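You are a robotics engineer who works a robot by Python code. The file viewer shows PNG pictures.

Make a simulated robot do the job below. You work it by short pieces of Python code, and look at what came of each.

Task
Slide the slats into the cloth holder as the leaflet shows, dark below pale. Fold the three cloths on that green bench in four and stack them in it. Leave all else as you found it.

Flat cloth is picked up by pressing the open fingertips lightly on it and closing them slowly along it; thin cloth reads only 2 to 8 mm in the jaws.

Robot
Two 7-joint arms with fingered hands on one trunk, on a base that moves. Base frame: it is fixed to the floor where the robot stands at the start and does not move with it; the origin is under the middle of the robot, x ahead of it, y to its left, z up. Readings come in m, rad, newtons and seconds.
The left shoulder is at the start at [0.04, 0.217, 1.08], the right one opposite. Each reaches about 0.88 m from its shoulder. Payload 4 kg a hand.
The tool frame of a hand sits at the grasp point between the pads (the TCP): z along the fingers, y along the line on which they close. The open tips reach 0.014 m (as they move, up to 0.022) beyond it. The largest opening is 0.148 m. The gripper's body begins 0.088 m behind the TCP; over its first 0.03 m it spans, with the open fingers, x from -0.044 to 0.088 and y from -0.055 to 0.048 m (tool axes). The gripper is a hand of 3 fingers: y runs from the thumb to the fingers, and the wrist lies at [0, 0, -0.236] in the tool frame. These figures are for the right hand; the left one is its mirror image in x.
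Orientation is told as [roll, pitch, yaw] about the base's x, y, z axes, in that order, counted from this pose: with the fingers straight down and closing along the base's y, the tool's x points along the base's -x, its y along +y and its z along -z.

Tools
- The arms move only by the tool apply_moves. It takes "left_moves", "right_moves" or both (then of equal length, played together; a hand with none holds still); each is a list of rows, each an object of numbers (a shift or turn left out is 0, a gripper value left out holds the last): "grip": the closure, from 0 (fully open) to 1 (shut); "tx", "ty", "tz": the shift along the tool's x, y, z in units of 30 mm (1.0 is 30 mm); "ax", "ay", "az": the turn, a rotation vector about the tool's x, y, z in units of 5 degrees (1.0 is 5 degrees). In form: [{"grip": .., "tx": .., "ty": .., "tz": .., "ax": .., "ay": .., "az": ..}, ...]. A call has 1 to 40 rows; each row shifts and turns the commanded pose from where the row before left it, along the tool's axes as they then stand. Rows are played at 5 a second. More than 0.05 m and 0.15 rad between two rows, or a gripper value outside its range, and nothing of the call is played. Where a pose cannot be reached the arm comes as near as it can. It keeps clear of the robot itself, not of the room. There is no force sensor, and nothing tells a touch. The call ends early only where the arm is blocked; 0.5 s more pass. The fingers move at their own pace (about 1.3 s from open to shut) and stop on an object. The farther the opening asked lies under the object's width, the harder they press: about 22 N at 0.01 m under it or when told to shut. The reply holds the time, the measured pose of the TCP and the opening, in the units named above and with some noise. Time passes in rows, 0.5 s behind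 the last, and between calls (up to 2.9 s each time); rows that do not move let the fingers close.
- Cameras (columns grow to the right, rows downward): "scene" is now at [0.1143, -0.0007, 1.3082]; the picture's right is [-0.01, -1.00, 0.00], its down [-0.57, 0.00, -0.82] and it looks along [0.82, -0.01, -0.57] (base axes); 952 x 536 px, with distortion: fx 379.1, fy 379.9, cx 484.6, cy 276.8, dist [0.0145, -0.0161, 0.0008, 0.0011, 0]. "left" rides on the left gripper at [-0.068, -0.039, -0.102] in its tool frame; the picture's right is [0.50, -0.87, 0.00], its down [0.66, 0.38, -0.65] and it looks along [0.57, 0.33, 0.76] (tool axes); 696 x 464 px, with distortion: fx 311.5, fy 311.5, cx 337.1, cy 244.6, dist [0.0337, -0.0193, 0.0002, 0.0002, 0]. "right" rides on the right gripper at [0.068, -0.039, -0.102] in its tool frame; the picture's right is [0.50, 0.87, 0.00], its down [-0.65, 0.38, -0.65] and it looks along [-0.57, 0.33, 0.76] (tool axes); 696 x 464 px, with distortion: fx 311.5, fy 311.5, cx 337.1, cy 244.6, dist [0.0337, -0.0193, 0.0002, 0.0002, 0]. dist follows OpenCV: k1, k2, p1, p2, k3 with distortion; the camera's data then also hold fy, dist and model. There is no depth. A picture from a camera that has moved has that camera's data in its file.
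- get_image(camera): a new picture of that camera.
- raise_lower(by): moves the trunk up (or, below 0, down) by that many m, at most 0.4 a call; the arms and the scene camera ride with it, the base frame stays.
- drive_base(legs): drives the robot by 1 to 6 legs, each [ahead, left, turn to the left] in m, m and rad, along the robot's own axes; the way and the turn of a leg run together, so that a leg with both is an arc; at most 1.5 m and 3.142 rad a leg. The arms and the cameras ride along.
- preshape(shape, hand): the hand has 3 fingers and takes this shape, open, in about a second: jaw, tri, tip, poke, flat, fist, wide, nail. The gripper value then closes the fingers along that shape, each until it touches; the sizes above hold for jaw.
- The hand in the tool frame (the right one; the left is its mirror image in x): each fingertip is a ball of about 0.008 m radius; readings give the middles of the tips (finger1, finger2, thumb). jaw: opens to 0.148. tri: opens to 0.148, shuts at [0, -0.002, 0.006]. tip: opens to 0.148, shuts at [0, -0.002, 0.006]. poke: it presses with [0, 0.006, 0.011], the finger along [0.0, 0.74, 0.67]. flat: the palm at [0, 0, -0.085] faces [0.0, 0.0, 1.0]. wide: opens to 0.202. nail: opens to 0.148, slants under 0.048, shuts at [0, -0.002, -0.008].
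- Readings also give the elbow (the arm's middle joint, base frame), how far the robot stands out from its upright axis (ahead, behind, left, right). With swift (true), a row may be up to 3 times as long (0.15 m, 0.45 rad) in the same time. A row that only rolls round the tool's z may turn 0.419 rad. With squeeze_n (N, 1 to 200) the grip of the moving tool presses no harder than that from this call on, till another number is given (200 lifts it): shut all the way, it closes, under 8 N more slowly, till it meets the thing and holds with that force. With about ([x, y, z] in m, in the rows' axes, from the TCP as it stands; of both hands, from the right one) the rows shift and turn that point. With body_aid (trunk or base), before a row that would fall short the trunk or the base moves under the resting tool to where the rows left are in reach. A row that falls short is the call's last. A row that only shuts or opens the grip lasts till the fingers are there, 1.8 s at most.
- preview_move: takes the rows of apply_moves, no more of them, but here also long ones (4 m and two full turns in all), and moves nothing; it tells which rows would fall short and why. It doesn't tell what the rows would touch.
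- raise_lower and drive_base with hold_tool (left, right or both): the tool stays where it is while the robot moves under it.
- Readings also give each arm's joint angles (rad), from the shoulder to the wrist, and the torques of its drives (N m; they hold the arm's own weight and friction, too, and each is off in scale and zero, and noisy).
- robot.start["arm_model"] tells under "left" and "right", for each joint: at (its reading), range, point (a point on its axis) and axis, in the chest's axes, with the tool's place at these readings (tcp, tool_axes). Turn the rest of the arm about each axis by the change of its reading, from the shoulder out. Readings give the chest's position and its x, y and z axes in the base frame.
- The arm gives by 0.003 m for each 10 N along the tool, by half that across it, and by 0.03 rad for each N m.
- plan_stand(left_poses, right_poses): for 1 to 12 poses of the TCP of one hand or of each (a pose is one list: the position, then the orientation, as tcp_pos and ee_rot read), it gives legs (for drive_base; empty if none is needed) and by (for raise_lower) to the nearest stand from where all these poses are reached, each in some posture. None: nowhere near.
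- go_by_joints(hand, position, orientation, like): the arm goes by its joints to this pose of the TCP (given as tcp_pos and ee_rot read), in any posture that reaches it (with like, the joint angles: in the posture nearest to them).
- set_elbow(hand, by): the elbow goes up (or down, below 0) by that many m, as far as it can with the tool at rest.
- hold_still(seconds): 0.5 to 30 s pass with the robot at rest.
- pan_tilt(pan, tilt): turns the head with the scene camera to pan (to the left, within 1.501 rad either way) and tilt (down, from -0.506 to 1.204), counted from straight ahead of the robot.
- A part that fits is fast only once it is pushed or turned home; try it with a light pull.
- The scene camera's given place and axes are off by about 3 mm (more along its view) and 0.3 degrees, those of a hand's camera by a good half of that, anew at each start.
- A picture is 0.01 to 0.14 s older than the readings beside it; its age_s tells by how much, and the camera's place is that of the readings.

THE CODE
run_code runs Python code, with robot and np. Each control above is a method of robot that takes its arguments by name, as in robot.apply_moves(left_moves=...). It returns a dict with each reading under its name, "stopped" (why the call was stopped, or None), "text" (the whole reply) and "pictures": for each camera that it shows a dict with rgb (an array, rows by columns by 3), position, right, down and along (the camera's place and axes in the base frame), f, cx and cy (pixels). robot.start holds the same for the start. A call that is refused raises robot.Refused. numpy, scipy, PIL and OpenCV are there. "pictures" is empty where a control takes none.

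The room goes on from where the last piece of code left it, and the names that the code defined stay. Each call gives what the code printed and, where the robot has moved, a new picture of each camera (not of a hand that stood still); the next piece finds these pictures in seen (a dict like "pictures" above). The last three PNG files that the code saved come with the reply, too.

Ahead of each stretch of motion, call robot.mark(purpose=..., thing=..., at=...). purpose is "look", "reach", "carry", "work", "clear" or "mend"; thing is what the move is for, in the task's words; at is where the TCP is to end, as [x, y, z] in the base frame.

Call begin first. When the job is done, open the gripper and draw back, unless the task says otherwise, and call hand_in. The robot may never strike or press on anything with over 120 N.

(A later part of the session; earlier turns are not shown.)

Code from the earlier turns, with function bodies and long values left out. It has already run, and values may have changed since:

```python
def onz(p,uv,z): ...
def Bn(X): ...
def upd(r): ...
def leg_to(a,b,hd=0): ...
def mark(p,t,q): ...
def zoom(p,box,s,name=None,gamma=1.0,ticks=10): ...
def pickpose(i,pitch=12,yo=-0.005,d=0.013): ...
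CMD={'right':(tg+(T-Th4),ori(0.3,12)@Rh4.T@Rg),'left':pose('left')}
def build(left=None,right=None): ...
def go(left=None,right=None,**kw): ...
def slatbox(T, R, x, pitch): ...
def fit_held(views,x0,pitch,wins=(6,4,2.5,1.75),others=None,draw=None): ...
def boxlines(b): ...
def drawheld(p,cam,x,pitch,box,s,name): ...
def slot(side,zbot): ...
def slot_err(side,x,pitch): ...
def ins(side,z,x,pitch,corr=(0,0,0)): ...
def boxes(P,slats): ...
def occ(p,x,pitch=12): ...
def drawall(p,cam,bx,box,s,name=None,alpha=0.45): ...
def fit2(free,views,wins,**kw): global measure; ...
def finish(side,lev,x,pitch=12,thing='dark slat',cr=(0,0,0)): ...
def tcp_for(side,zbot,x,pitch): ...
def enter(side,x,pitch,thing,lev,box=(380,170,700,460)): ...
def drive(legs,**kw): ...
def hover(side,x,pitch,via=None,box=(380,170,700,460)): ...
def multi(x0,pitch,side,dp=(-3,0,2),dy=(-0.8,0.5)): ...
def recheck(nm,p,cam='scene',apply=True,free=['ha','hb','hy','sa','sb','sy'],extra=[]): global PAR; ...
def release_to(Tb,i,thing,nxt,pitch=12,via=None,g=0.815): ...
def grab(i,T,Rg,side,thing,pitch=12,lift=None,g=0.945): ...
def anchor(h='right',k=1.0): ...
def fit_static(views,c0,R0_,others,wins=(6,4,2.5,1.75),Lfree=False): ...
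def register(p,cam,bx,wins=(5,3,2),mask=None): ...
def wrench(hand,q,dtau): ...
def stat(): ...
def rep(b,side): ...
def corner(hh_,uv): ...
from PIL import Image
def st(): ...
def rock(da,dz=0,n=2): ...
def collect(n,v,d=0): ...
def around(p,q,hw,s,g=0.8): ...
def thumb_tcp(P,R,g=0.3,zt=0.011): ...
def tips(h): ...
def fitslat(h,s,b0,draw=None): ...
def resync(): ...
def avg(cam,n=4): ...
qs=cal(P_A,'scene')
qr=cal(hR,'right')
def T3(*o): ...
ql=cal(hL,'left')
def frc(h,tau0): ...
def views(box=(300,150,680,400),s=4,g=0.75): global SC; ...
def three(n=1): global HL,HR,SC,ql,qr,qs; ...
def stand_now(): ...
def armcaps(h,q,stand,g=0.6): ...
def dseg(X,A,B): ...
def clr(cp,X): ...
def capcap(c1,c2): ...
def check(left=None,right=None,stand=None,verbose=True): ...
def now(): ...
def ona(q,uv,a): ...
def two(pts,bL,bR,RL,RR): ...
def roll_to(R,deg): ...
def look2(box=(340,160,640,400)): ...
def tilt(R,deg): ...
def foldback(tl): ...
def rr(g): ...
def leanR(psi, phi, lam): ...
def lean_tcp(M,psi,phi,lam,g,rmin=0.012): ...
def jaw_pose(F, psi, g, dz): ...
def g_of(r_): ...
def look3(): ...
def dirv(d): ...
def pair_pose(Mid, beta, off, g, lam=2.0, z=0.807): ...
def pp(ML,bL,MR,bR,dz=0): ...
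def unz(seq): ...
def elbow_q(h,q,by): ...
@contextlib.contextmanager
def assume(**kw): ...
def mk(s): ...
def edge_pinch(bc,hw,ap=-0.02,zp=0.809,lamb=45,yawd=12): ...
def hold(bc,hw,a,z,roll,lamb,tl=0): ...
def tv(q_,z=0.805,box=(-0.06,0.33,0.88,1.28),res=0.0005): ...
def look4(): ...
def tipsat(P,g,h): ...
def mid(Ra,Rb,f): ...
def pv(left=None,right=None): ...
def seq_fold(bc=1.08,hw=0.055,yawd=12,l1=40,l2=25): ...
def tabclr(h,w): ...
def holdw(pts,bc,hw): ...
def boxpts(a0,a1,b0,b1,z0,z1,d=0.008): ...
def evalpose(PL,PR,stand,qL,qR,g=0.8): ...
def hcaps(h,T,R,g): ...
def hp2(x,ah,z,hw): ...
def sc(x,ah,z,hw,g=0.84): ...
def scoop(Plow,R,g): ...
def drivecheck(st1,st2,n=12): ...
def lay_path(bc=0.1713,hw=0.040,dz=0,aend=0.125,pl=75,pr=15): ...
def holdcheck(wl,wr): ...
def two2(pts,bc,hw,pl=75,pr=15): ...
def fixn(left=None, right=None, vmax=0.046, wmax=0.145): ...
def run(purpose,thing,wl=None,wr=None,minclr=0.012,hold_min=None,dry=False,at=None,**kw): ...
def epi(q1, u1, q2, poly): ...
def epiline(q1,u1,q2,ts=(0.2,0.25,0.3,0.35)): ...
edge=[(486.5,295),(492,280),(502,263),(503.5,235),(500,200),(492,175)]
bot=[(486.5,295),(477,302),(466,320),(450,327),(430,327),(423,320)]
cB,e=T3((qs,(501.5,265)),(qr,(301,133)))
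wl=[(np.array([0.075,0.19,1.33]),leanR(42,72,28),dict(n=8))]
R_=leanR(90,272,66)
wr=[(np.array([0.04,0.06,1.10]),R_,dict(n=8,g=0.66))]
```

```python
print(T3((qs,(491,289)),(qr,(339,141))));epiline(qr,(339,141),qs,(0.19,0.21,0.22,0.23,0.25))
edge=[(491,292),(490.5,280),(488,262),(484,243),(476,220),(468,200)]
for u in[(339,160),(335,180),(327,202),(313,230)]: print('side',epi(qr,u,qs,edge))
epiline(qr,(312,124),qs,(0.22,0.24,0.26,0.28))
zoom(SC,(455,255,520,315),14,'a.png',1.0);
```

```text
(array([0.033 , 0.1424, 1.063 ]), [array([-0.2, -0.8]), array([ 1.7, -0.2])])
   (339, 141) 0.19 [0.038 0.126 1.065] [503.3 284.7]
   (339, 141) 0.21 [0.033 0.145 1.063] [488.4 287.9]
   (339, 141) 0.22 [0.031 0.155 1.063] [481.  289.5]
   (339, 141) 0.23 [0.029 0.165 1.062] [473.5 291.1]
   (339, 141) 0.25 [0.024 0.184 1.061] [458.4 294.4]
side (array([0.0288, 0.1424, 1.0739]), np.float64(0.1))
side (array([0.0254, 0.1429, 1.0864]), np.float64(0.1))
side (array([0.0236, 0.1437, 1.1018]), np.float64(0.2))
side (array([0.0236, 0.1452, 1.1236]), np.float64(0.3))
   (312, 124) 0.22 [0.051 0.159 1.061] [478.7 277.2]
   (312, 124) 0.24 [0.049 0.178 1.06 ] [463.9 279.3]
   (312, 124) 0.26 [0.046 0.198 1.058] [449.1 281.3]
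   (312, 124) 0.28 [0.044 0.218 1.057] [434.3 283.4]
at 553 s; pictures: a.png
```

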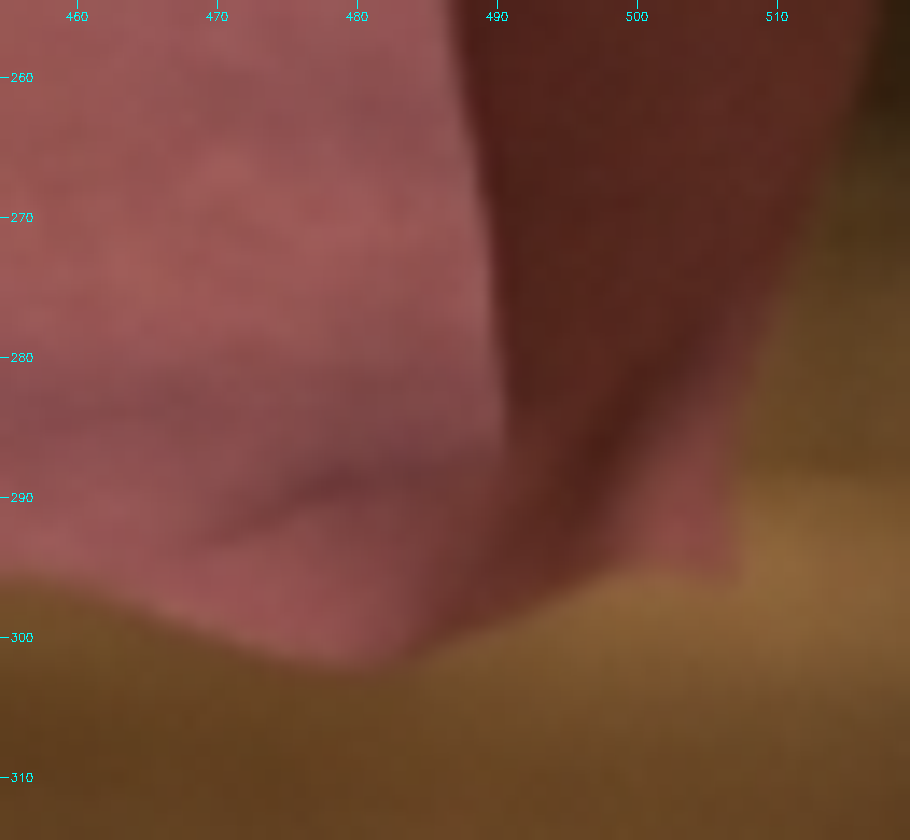

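```python
R_=CMD['right'][1];C_=np.array([0.0245,0.159,1.078]);T_=C_-0.006*R_[:,2]
print(tipsat((T_,R_),0.76,'right').round(3))
wr=[(T_-0.04*R_[:,2]+[-0.002,0,-0.005],R_,dict(n=3,g=0.76)),(T_,R_,dict(n=3)),(None,None,dict(n=4,g=1)),(None,None,dict(n=2))]
run('mend','pink cloth',None,wr);zoom(SC,(400,160,600,360),5,'a.png',0.8);
```

```text
[[0.011 0.15  1.058]
 [0.012 0.168 1.099]
 [0.05  0.16  1.077]]
12 rows; min {'L-tote': (0.848, 0), 'L-leaf': (0.298, 0), 'R-leaf': (0.212, 5), 'R-tote': (1.117, 5), 'L-R': (0.178, 5), 'ikL': (0.0, 0), 'ikR': (-0.0, 2), 'jmL': (0.806, 0), 'jmR': (0.241, 2)} q [ 2.16  0.57 -1.59  1.71 -1.24  1.69 -0.16] [ 1.16  0.87 -1.46  2.26 -1.61  0.55  0.98]
right [0.0244 0.1535 1.0819] [  4.01 -65.96  87.79] gap 0.0093 q [ 1.15  0.87 -1.44  2.28 -1.63  0.56  1.  ]
   err mm [-0.3 -0.1  1.5] deg [ 0.03 -0.19  0.26]
at 559 s; pictures: scene, right, a.png
```

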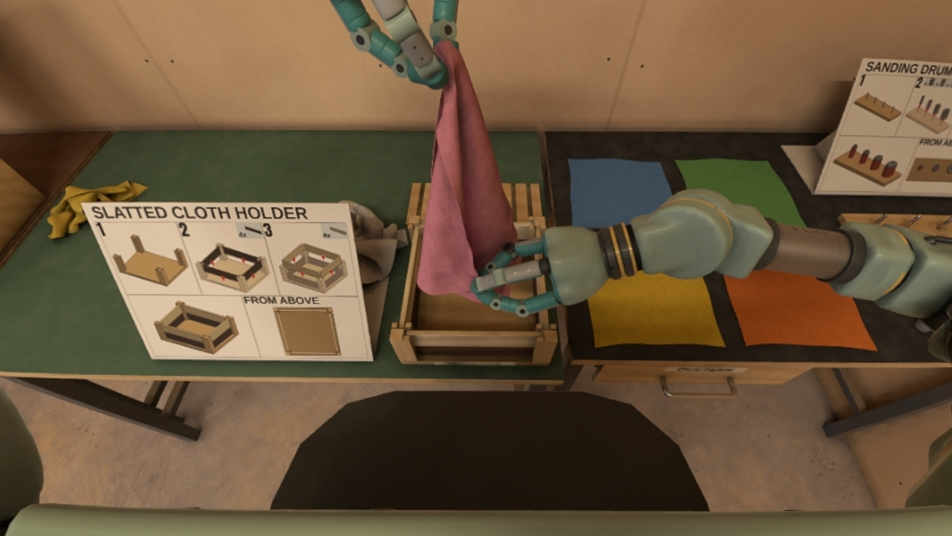

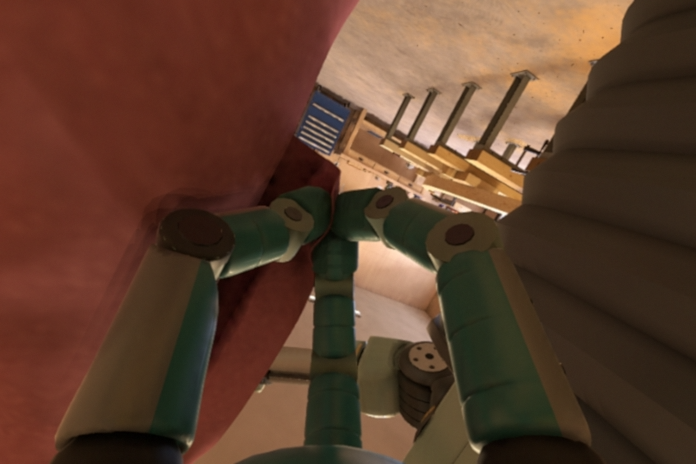

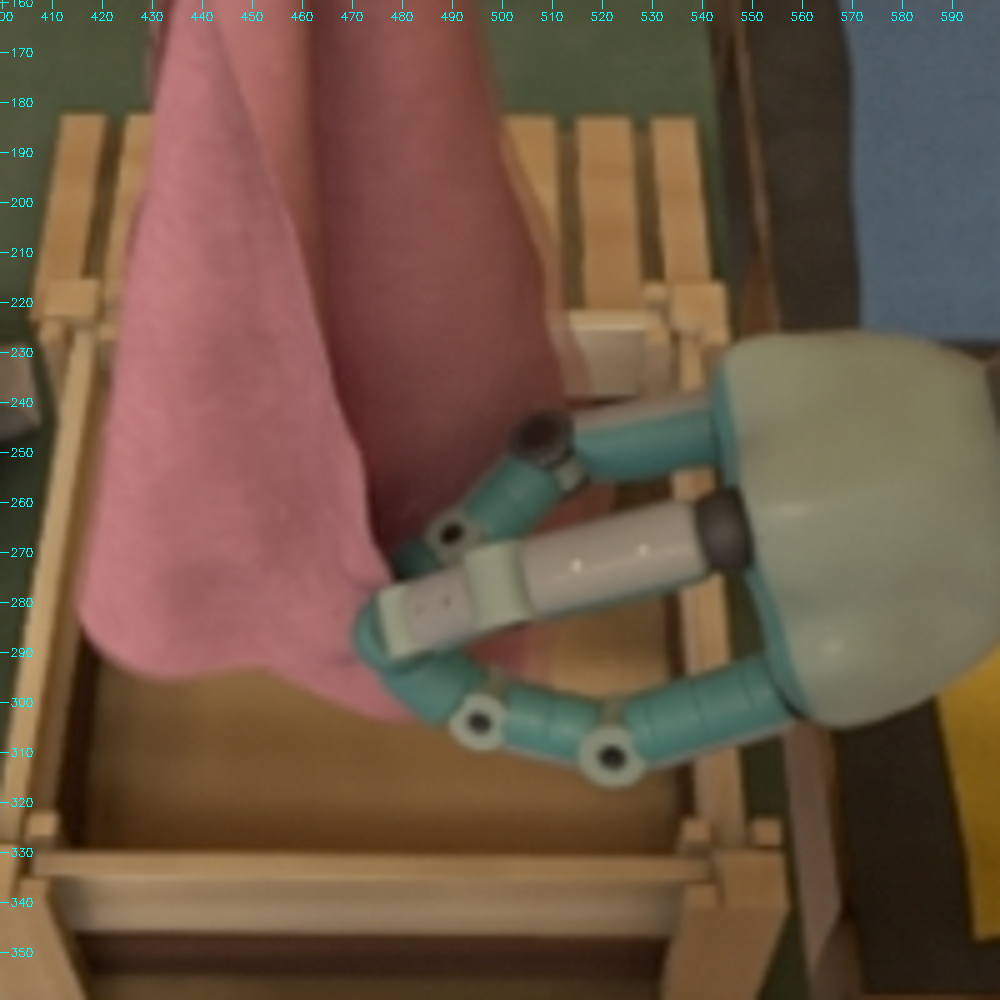

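```python
wl=[(np.array([0.05,0.24,1.30]),leanR(65,80,22),dict(n=4)),(np.array([0.02,0.268,1.22]),leanR(90,90,12),dict(n=5))]
wr=[(np.array([0.015,0.06,1.14]),leanR(90,271,40),dict(n=4)),(np.array([0.02,0.018,1.22]),leanR(90,270,12),dict(n=5))]
run('mend','pink cloth',wl,wr);zoom(SC,(330,100,650,380),3.5,'a.png',0.8);
```

```text
9 rows; min {'L-tote': (0.81, 8), 'L-leaf': (0.217, 8), 'R-leaf': (0.246, 0), 'R-tote': (1.145, 0), 'L-R': (0.151, 7), 'ikL': (-0.0, 1), 'ikR': (-0.0, 0), 'jmL': (0.322, 8), 'jmR': (0.135, 3)} q [ 2.23  0.73 -1.8   2.19 -1.44  1.52  0.91] [ 2.04  0.77 -1.55  2.21 -1.6   1.73  0.95]
left [0.0177 0.2688 1.2187] [-0.06 11.95 90.06] gap 0.0106 q [ 2.24  0.74 -1.79  2.22 -1.44  1.52  0.93]
   err mm [-2.3  0.8 -1.3] deg [ 0.05 -0.06  0.07]
right [0.0196 0.0172 1.2201] [  0.07 -12.21  90.09] gap 0.0086 q [ 2.05  0.78 -1.53  2.22 -1.59  1.73  0.95]
   err mm [-0.4 -0.8  0.1] deg [0.21 0.06 0.1 ]
at 565 s; pictures: scene, right, left, a.png
```

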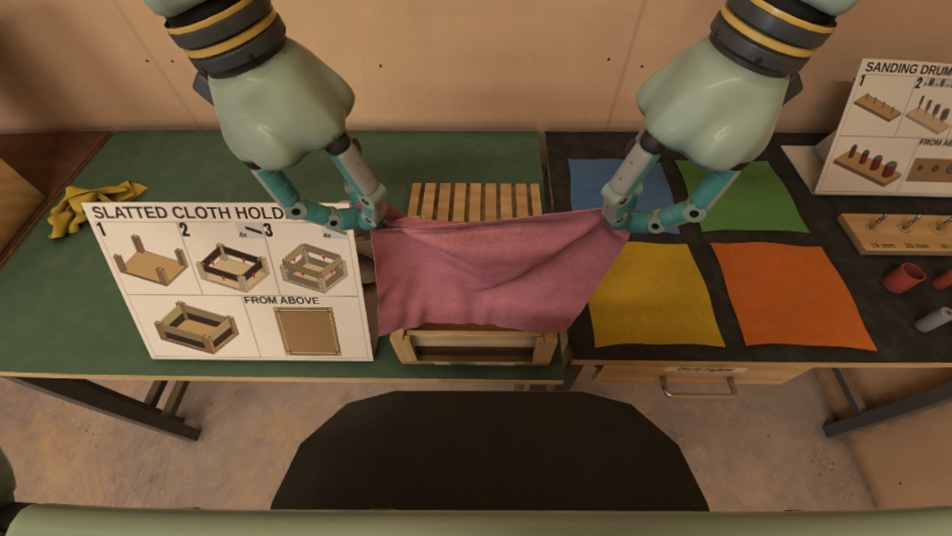

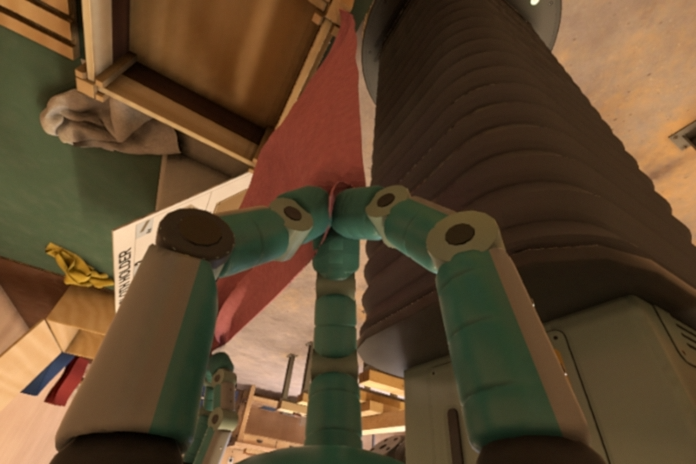

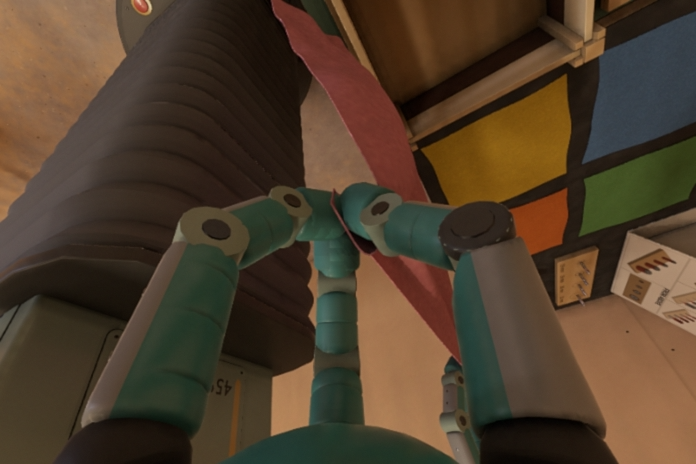

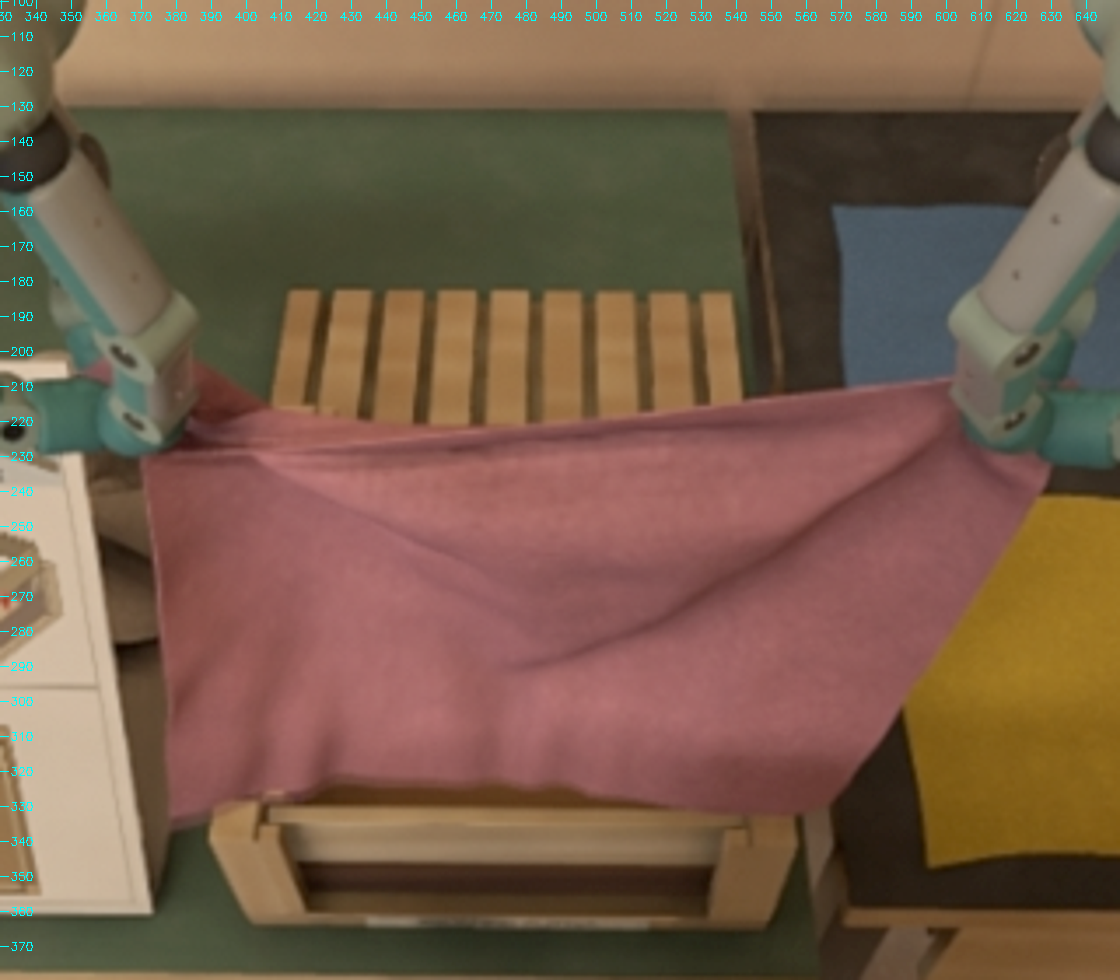

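```python
s0=stand_now();print(drivecheck(s0,(-0.40,1.06,s0[2],0),30))
mark('mend','pink cloth',[-0.06,0.935,1.22])
drive([leg_to(-0.41,1.06,0)]);print(stand_now());print(CMD['left'][0],CMD['right'][0])
def two3(pts,bL,bR,psiL=90,psiR=90):
    return [(np.array([a,bL,z]),tilt(leanR(psiL,90,l),tl),dict(o)) for a,z,l,tl,o in pts],[(np.array([a,bR,z]),tilt(leanR(psiR,270,l),tl),dict(o)) for a,z,l,tl,o in pts]
wl,wr=two3([(-0.065,1.12,8,0,dict(n=3)),(-0.06,1.0,5,0,dict(n=4)),(0.02,0.94,4,0,dict(n=4)),(0.13,0.88,3,0,dict(n=5)),(0.22,0.865,3,0,dict(n=4)),(0.17,0.93,3,0,dict(n=3)),(0.11,0.94,3,0,dict(n=3)),(0.03,0.895,3,0,dict(n=3)),(0.0,0.828,3,0,dict(n=3))],1.185,0.935)
run('mend','pink cloth',wl,wr,dry=True)
```

```text
[0.212 0.31  0.296]
base [-0.4045  1.0478 -0.0073] -0.4
(np.float64(-0.3995405751181781), np.float64(1.047567502320956), np.float64(1.2851), np.float64(-0.4156592454229256))
[-0.0531  1.1682  1.2193] [-0.0581  0.9169  1.2206]
32 rows; min {'L-tote': (0.004, 19), 'L-leaf': (0.347, 23), 'R-leaf': (0.05, 24), 'R-tote': (0.294, 18), 'L-R': (0.139, 19), 'ikL': (-0.0, 19), 'ikR': (-0.0, 19), 'jmL': (0.131, 4), 'jmR': (0.161, 4)} q [ 1.48  0.49 -2.25  1.89 -2.2   1.02  1.28] [ 1.34  0.49 -2.03  1.86 -2.3   1.24  1.16]
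NOT RUN
at 571 s; pictures: scene, right, left
```

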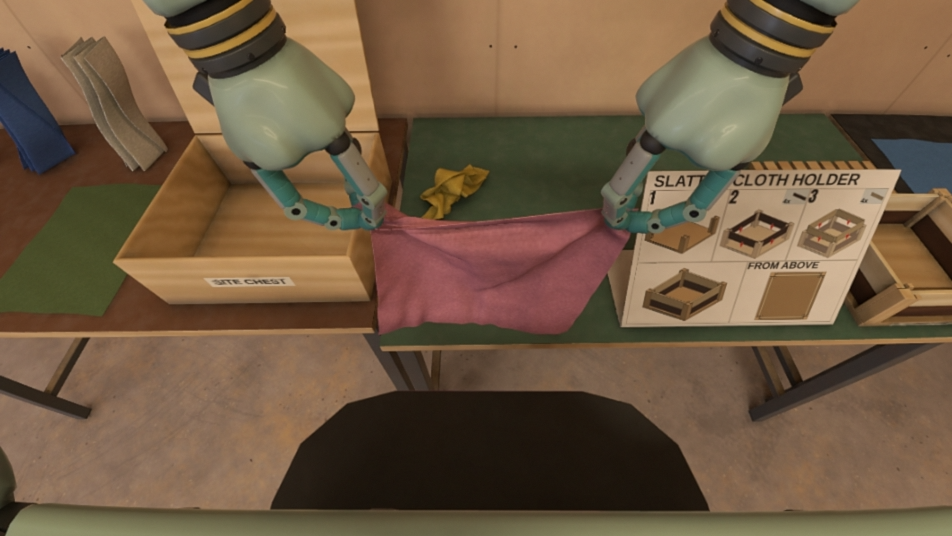

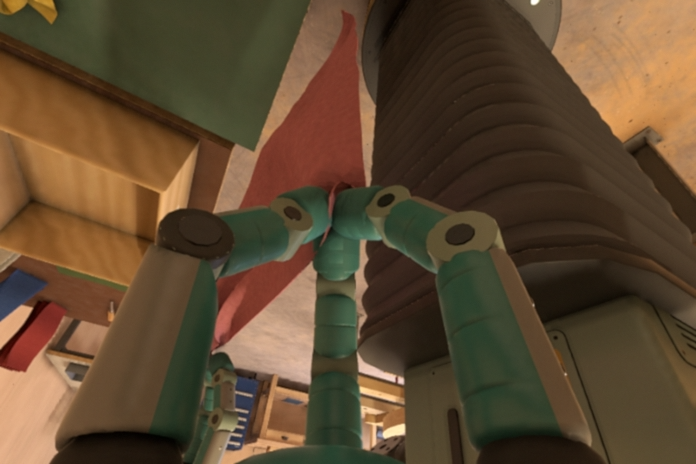

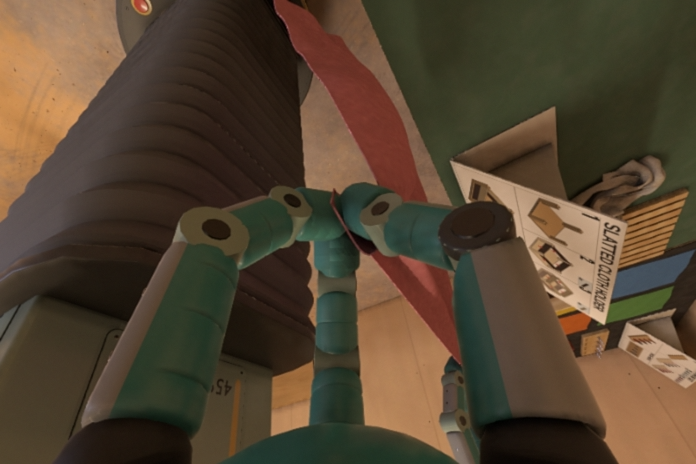

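```python
wl,wr=two3([(-0.065,1.12,8,0,dict(n=3)),(-0.06,1.0,5,0,dict(n=4)),(0.02,0.94,3,0,dict(n=4)),(0.13,0.885,2,0,dict(n=5)),(0.222,0.868,2,0,dict(n=5))],1.168,0.918)
run('work','pink cloth',wl,wr);Image.fromarray(tv(qs,box=(-0.08,0.33,0.82,1.28))).save('a.png')
```

```text
21 rows; min {'L-tote': (0.022, 20), 'L-leaf': (0.329, 15), 'R-leaf': (0.034, 14), 'R-tote': (0.31, 17), 'L-R': (0.136, 15), 'ikL': (-0.0, 20), 'ikR': (-0.0, 20), 'jmL': (0.143, 4), 'jmR': (0.147, 4)} q [ 1.43  0.16 -2.09  0.78 -1.58  1.27  0.22] [ 1.37  0.17 -1.89  0.76 -1.8   1.38  0.18]
left [0.2232 1.1671 0.8664] [-0.22  2.05 89.97] gap 0.0106 q [ 1.45  0.19 -2.08  0.87 -1.62  1.25  0.29]
   err mm [ 1.2 -0.9 -1.6] deg [-0.05 -0.22 -0.03]
right [0.2215 0.9164 0.8678] [-0.01 -2.04 90.14] gap 0.0086 q [ 1.39  0.21 -1.88  0.83 -1.83  1.38  0.22]
   err mm [-0.5 -1.6 -0.2] deg [ 0.04 -0.01  0.14]
at 581 s; pictures: scene, right, left, a.png
```

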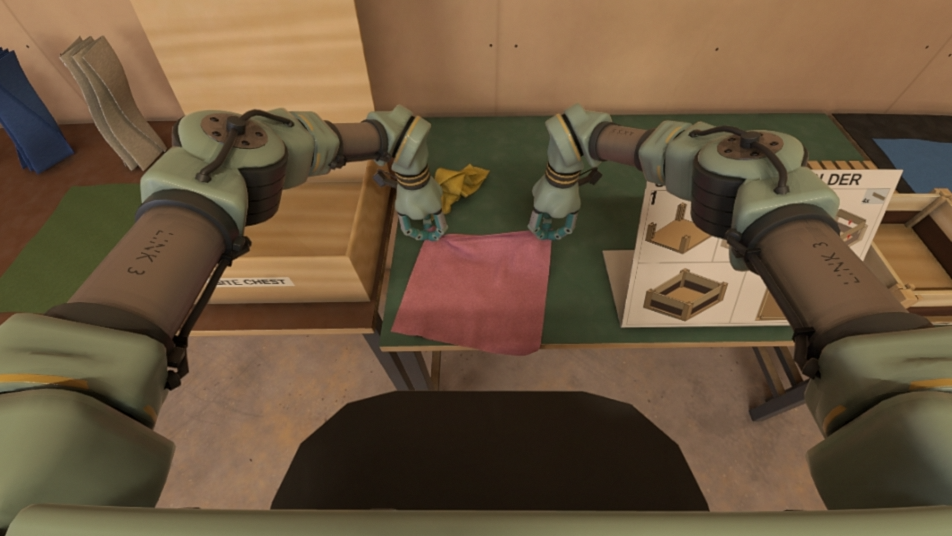

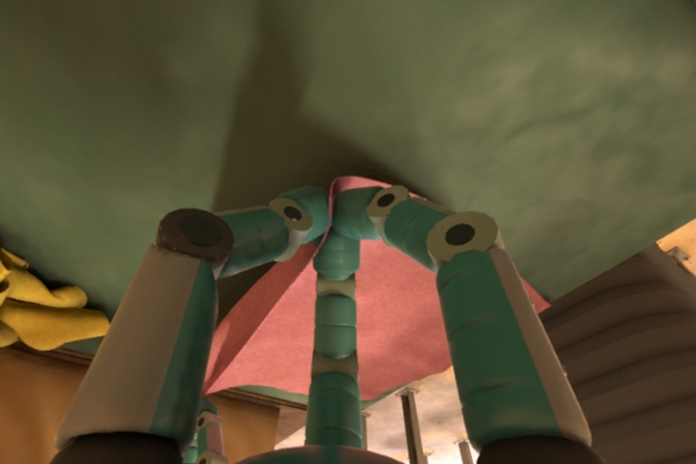

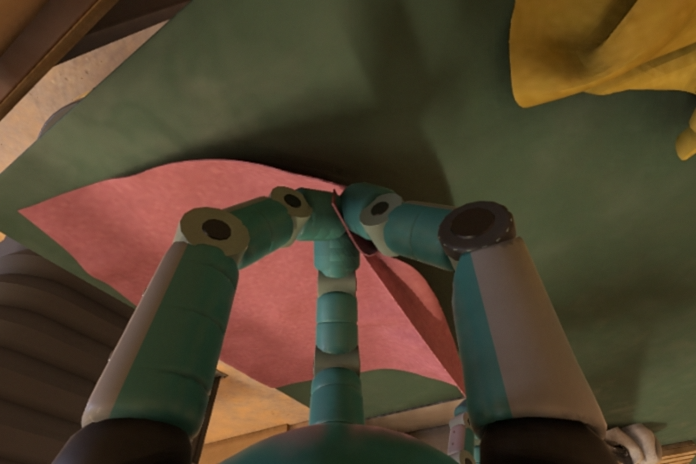

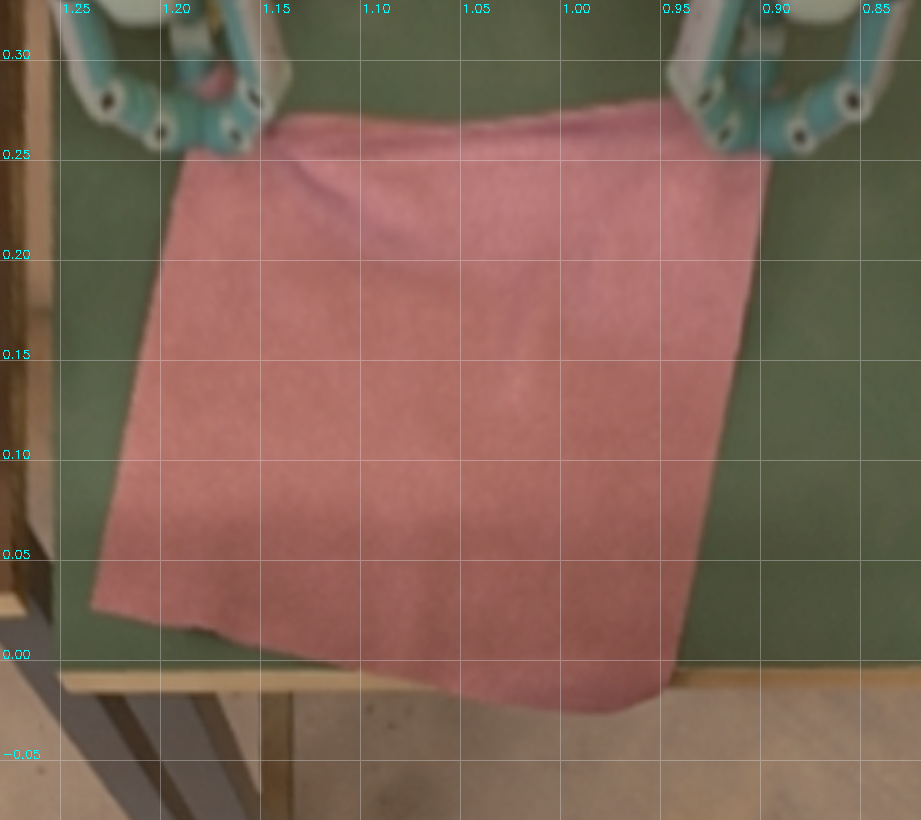

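```python
three(4);zoom(SC,(390,195,570,260),7,'a.png',0.8);zoom(HL,(300,150,500,420),4,'b.png',0.7);zoom(HR,(170,200,370,464),4,'c.png',0.7)
for u in[(20,210),(120,178),(215,160),(290,175)]: print(u,epi(ql,u,qs,[(392,331),(400,307),(411,275),(422,245)]))
print(tips('left').round(3),tips('right').round(3))
```

```text
(20, 210) (array([0.029 , 1.2339, 0.798 ]), np.float64(0.4))
(120, 178) (array([0.1079, 1.2172, 0.8024]), np.float64(0.1))
(215, 160) (array([0.1707, 1.2012, 0.8152]), np.float64(0.2))
(290, 175) (array([0.2086, 1.1842, 0.8383]), np.float64(0.1))
[[0.222 1.17  0.865]
 [0.219 1.161 0.864]
 [0.232 1.167 0.862]] [[0.218 0.91  0.864]
 [0.219 0.921 0.866]
 [0.231 0.916 0.863]]
at 590 s; pictures: a.png, b.png, c.png
```

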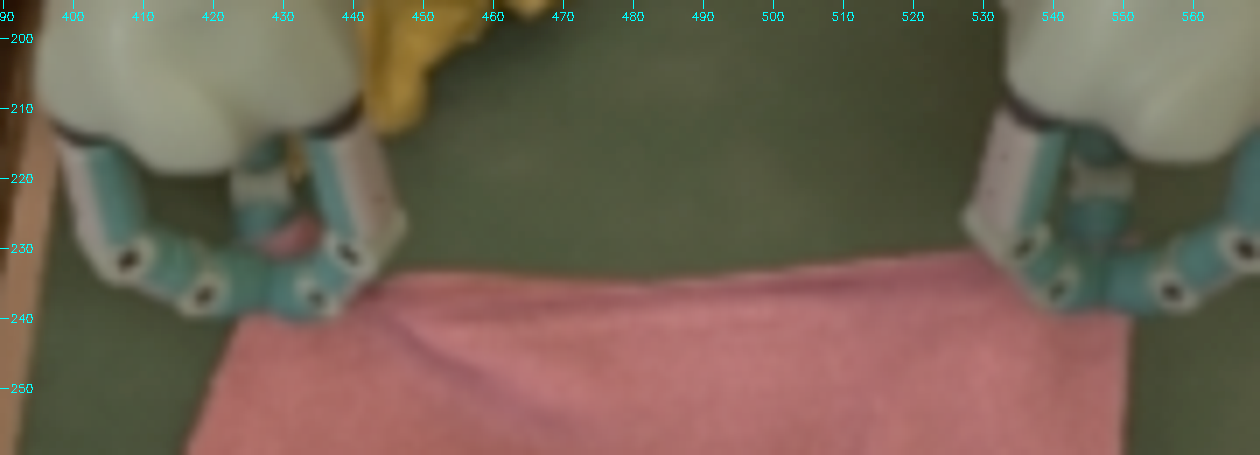

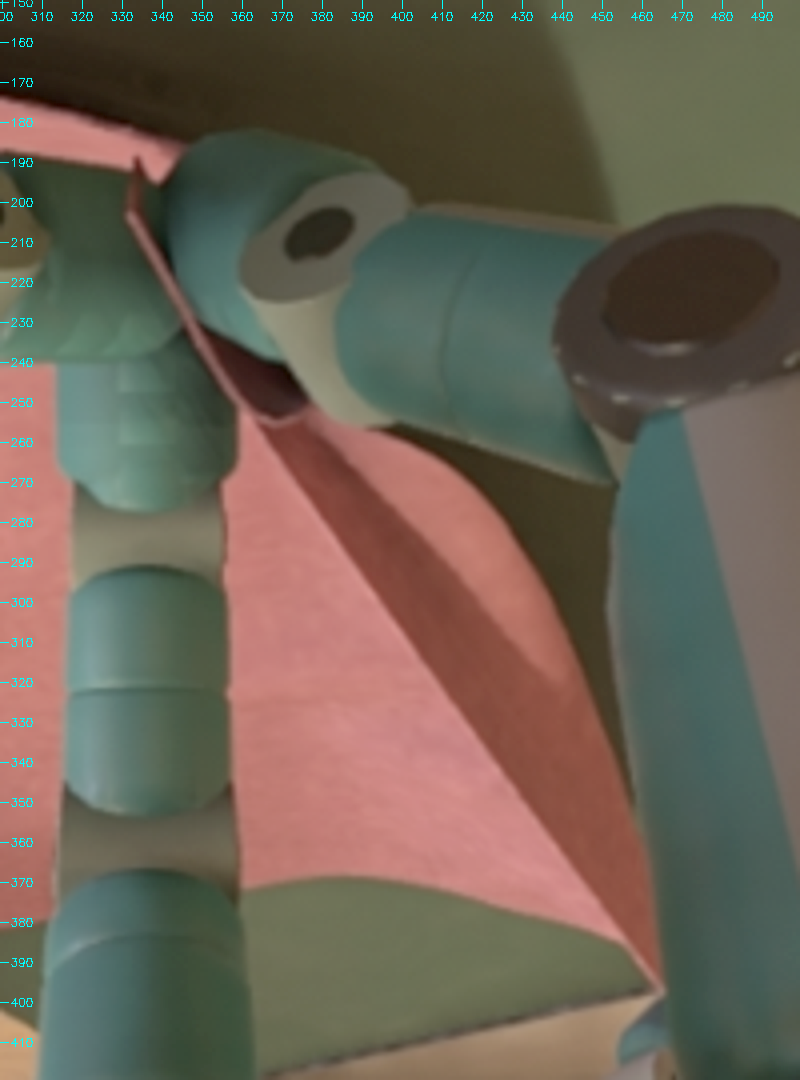

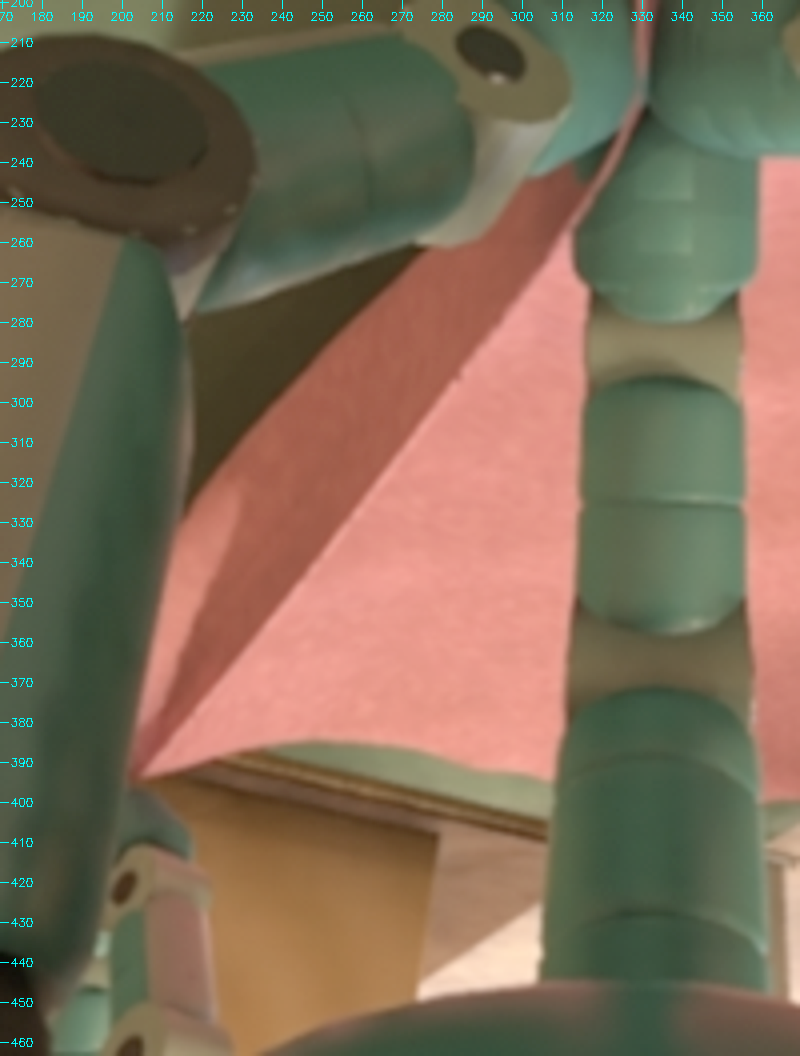

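```python
sR=[(539.5,349),(542,330),(546,290),(550,255),(551,240)]
for u in[(550,305),(500,255),(435,212),(420,198),(390,183),(350,176)]: print(u,epi(qr,u,qs,sR))
for u in[(539.5,349),(542,330),(546,290)]: print(Bn(onz(qs,np.array(u),0.803)).round(4))
top=[(443,234),(460,233),(480,235),(500,233),(528,230)]
for u in[(365,258),(385,285),(420,335),(450,380)]: print('ridge',epi(ql,u,qs,top),epi(ql,u,qr,[(325,232),(300,275),(250,335),(205,392)]))
for u in[(385,262),(410,290),(440,320)]: print('band',epi(ql,u,qr,[(228,322),(222,350),(210,382)]))
for u in[(410,265),(432,290),(450,335)]: print('bulge',epi(ql,u,qr,[(275,262),(240,298),(218,325),(207,365)]))
zoom(HL,(310,170,400,280),10,'b.png',0.7);zoom(HR,(180,300,260,464),7,'c.png',0.7);
```

```text
(550, 305) (array([-0.002 ,  0.9427,  0.8011]), np.float64(0.0))
(500, 255) (array([0.0719, 0.9275, 0.7936]), np.float64(0.1))
(435, 212) (array([0.1545, 0.9134, 0.813 ]), np.float64(0.2))
(420, 198) (array([0.1687, 0.9104, 0.8127]), np.float64(0.1))
(390, 183) (array([0.1951, 0.906 , 0.8248]), np.float64(0.0))
(350, 176) (array([0.2207, 0.9045, 0.8427]), np.float64(0.4))
[-0.0139  0.9453  0.803 ]
[0.0257 0.9368 0.803 ]
[0.1178 0.9197 0.803 ]
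ridge (array([0.2221, 1.1383, 0.86  ]), np.float64(1.5)) (array([0.2209, 1.1353, 0.8568]), np.float64(0.4))
ridge (array([0.2232, 1.1185, 0.8631]), np.float64(0.1)) (array([0.2232, 1.1185, 0.8631]), np.float64(0.5))
ridge (array([0.2213, 1.0599, 0.8607]), np.float64(0.1)) (array([0.2245, 1.0742, 0.8692]), np.float64(0.1))
ridge (array([0.2216, 1.0031, 0.8674]), np.float64(0.1)) (array([0.2182, 0.9831, 0.859 ]), np.float64(0.1))
band (array([0.2221, 1.1074, 0.8369]), np.float64(0.0))
band (array([0.2265, 1.0798, 0.8408]), np.float64(0.2))
band (array([0.2334, 1.0436, 0.8447]), np.float64(0.7))
bulge (array([0.2286, 1.0696, 0.8116]), np.float64(0.1))
bulge (array([0.2375, 1.0657, 0.8357]), np.float64(1.7))
bulge (array([0.2372, 1.0482, 0.8597]), np.float64(0.1))
at 590 s; pictures: b.png, c.png
```

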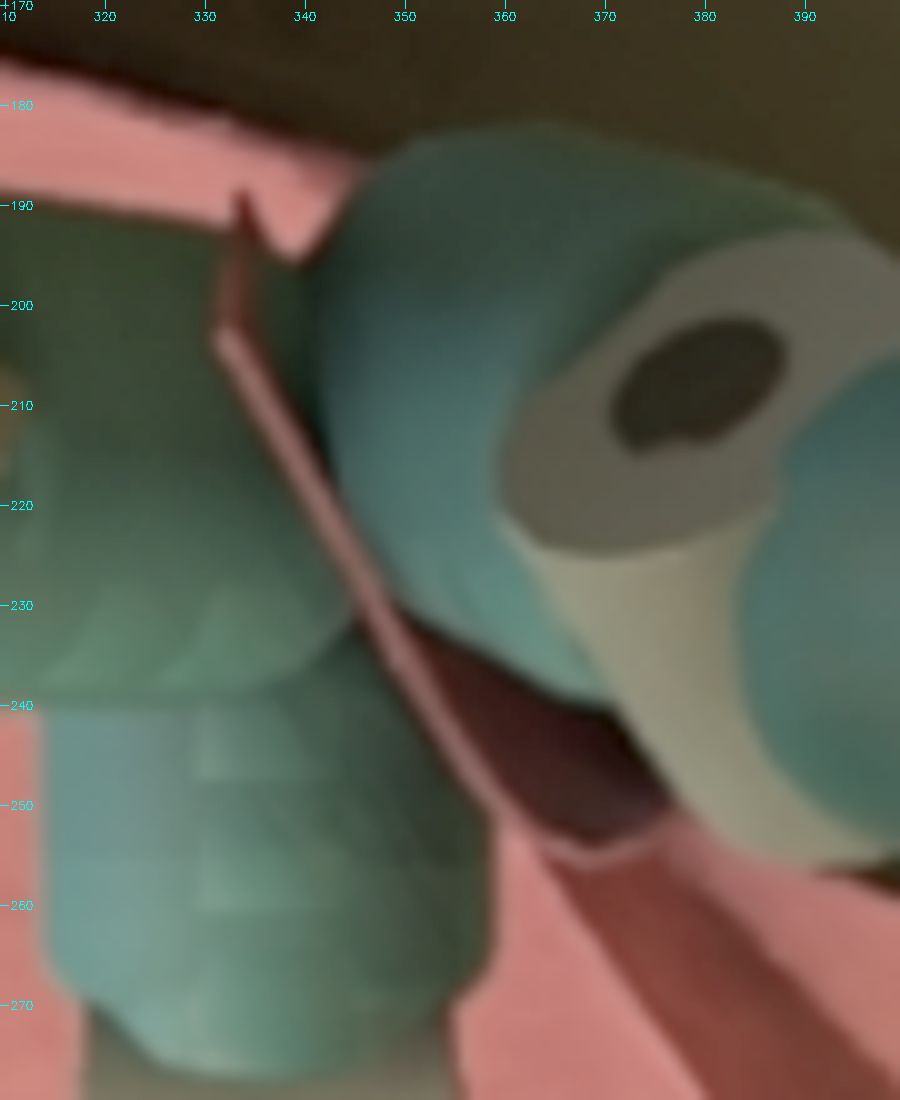

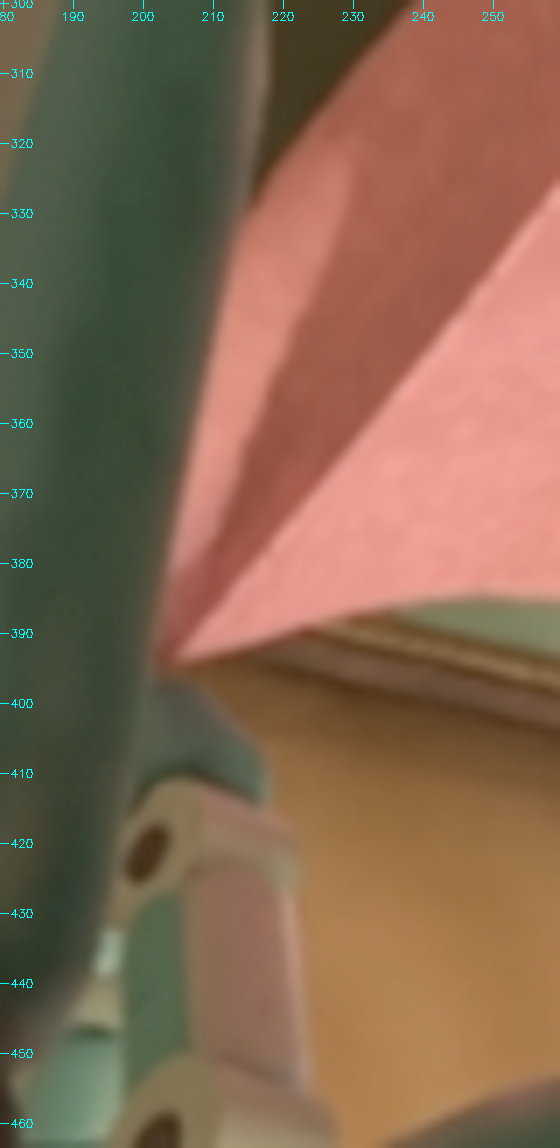

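```python
wl=[(np.array([0.16,1.16,0.98]),leanR(90,90,15),dict(n=4)),(np.array([0.10,1.09,1.07]),leanR(90,90,55),dict(n=6)),(None,None,dict(n=3,g=0.66)),(np.array([0.09,1.15,1.06]),leanR(90,92,68),dict(n=3))]
wr=[(np.array([0.16,0.93,1.05]),leanR(90,270,8),dict(n=4)),(np.array([0.10,0.99,1.29]),leanR(90,270,25),dict(n=6)),(None,None,dict(n=3)),(None,None,dict(n=3))]
if run('mend','pink cloth',wl,wr):
    upd(robot.hold_still(seconds=1.5));three(1);zoom(SC,(400,80,640,360),4,'a.png',0.8);Image.fromarray(HL['rgb']).resize((1044,696),Image.BICUBIC).save('b.png')
```

```text
17 rows; min {'L-tote': (0.032, 0), 'L-leaf': (0.289, 13), 'R-leaf': (0.054, 2), 'R-tote': (0.308, 0), 'L-R': (0.137, 0), 'ikL': (-0.0, 14), 'ikR': (-0.0, 0), 'jmL': (0.507, 0), 'jmR': (0.68, 0)} q [ 1.13  0.93 -1.37  1.7  -0.95  0.92 -0.04] [ 1.99  0.52 -1.55  1.5  -1.52  1.74  0.51]
left [0.0902 1.151  1.0595] [-5.61 67.91 86.11] gap 0.0498 q [ 1.12  0.94 -1.34  1.72 -0.97  0.91 -0.02]
   err mm [ 0.2  1.  -0.5] deg [-0.01 -0.25  0.06]
right [0.0997 0.9907 1.2918] [ -0.   -25.04  90.02] gap 0.0085 q [ 2.    0.51 -1.53  1.5  -1.52  1.76  0.5 ]
   err mm [-0.3  0.7  1.8] deg [ 0.04 -0.    0.02]
at 604 s; pictures: scene, right, left, a.png, b.png
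```

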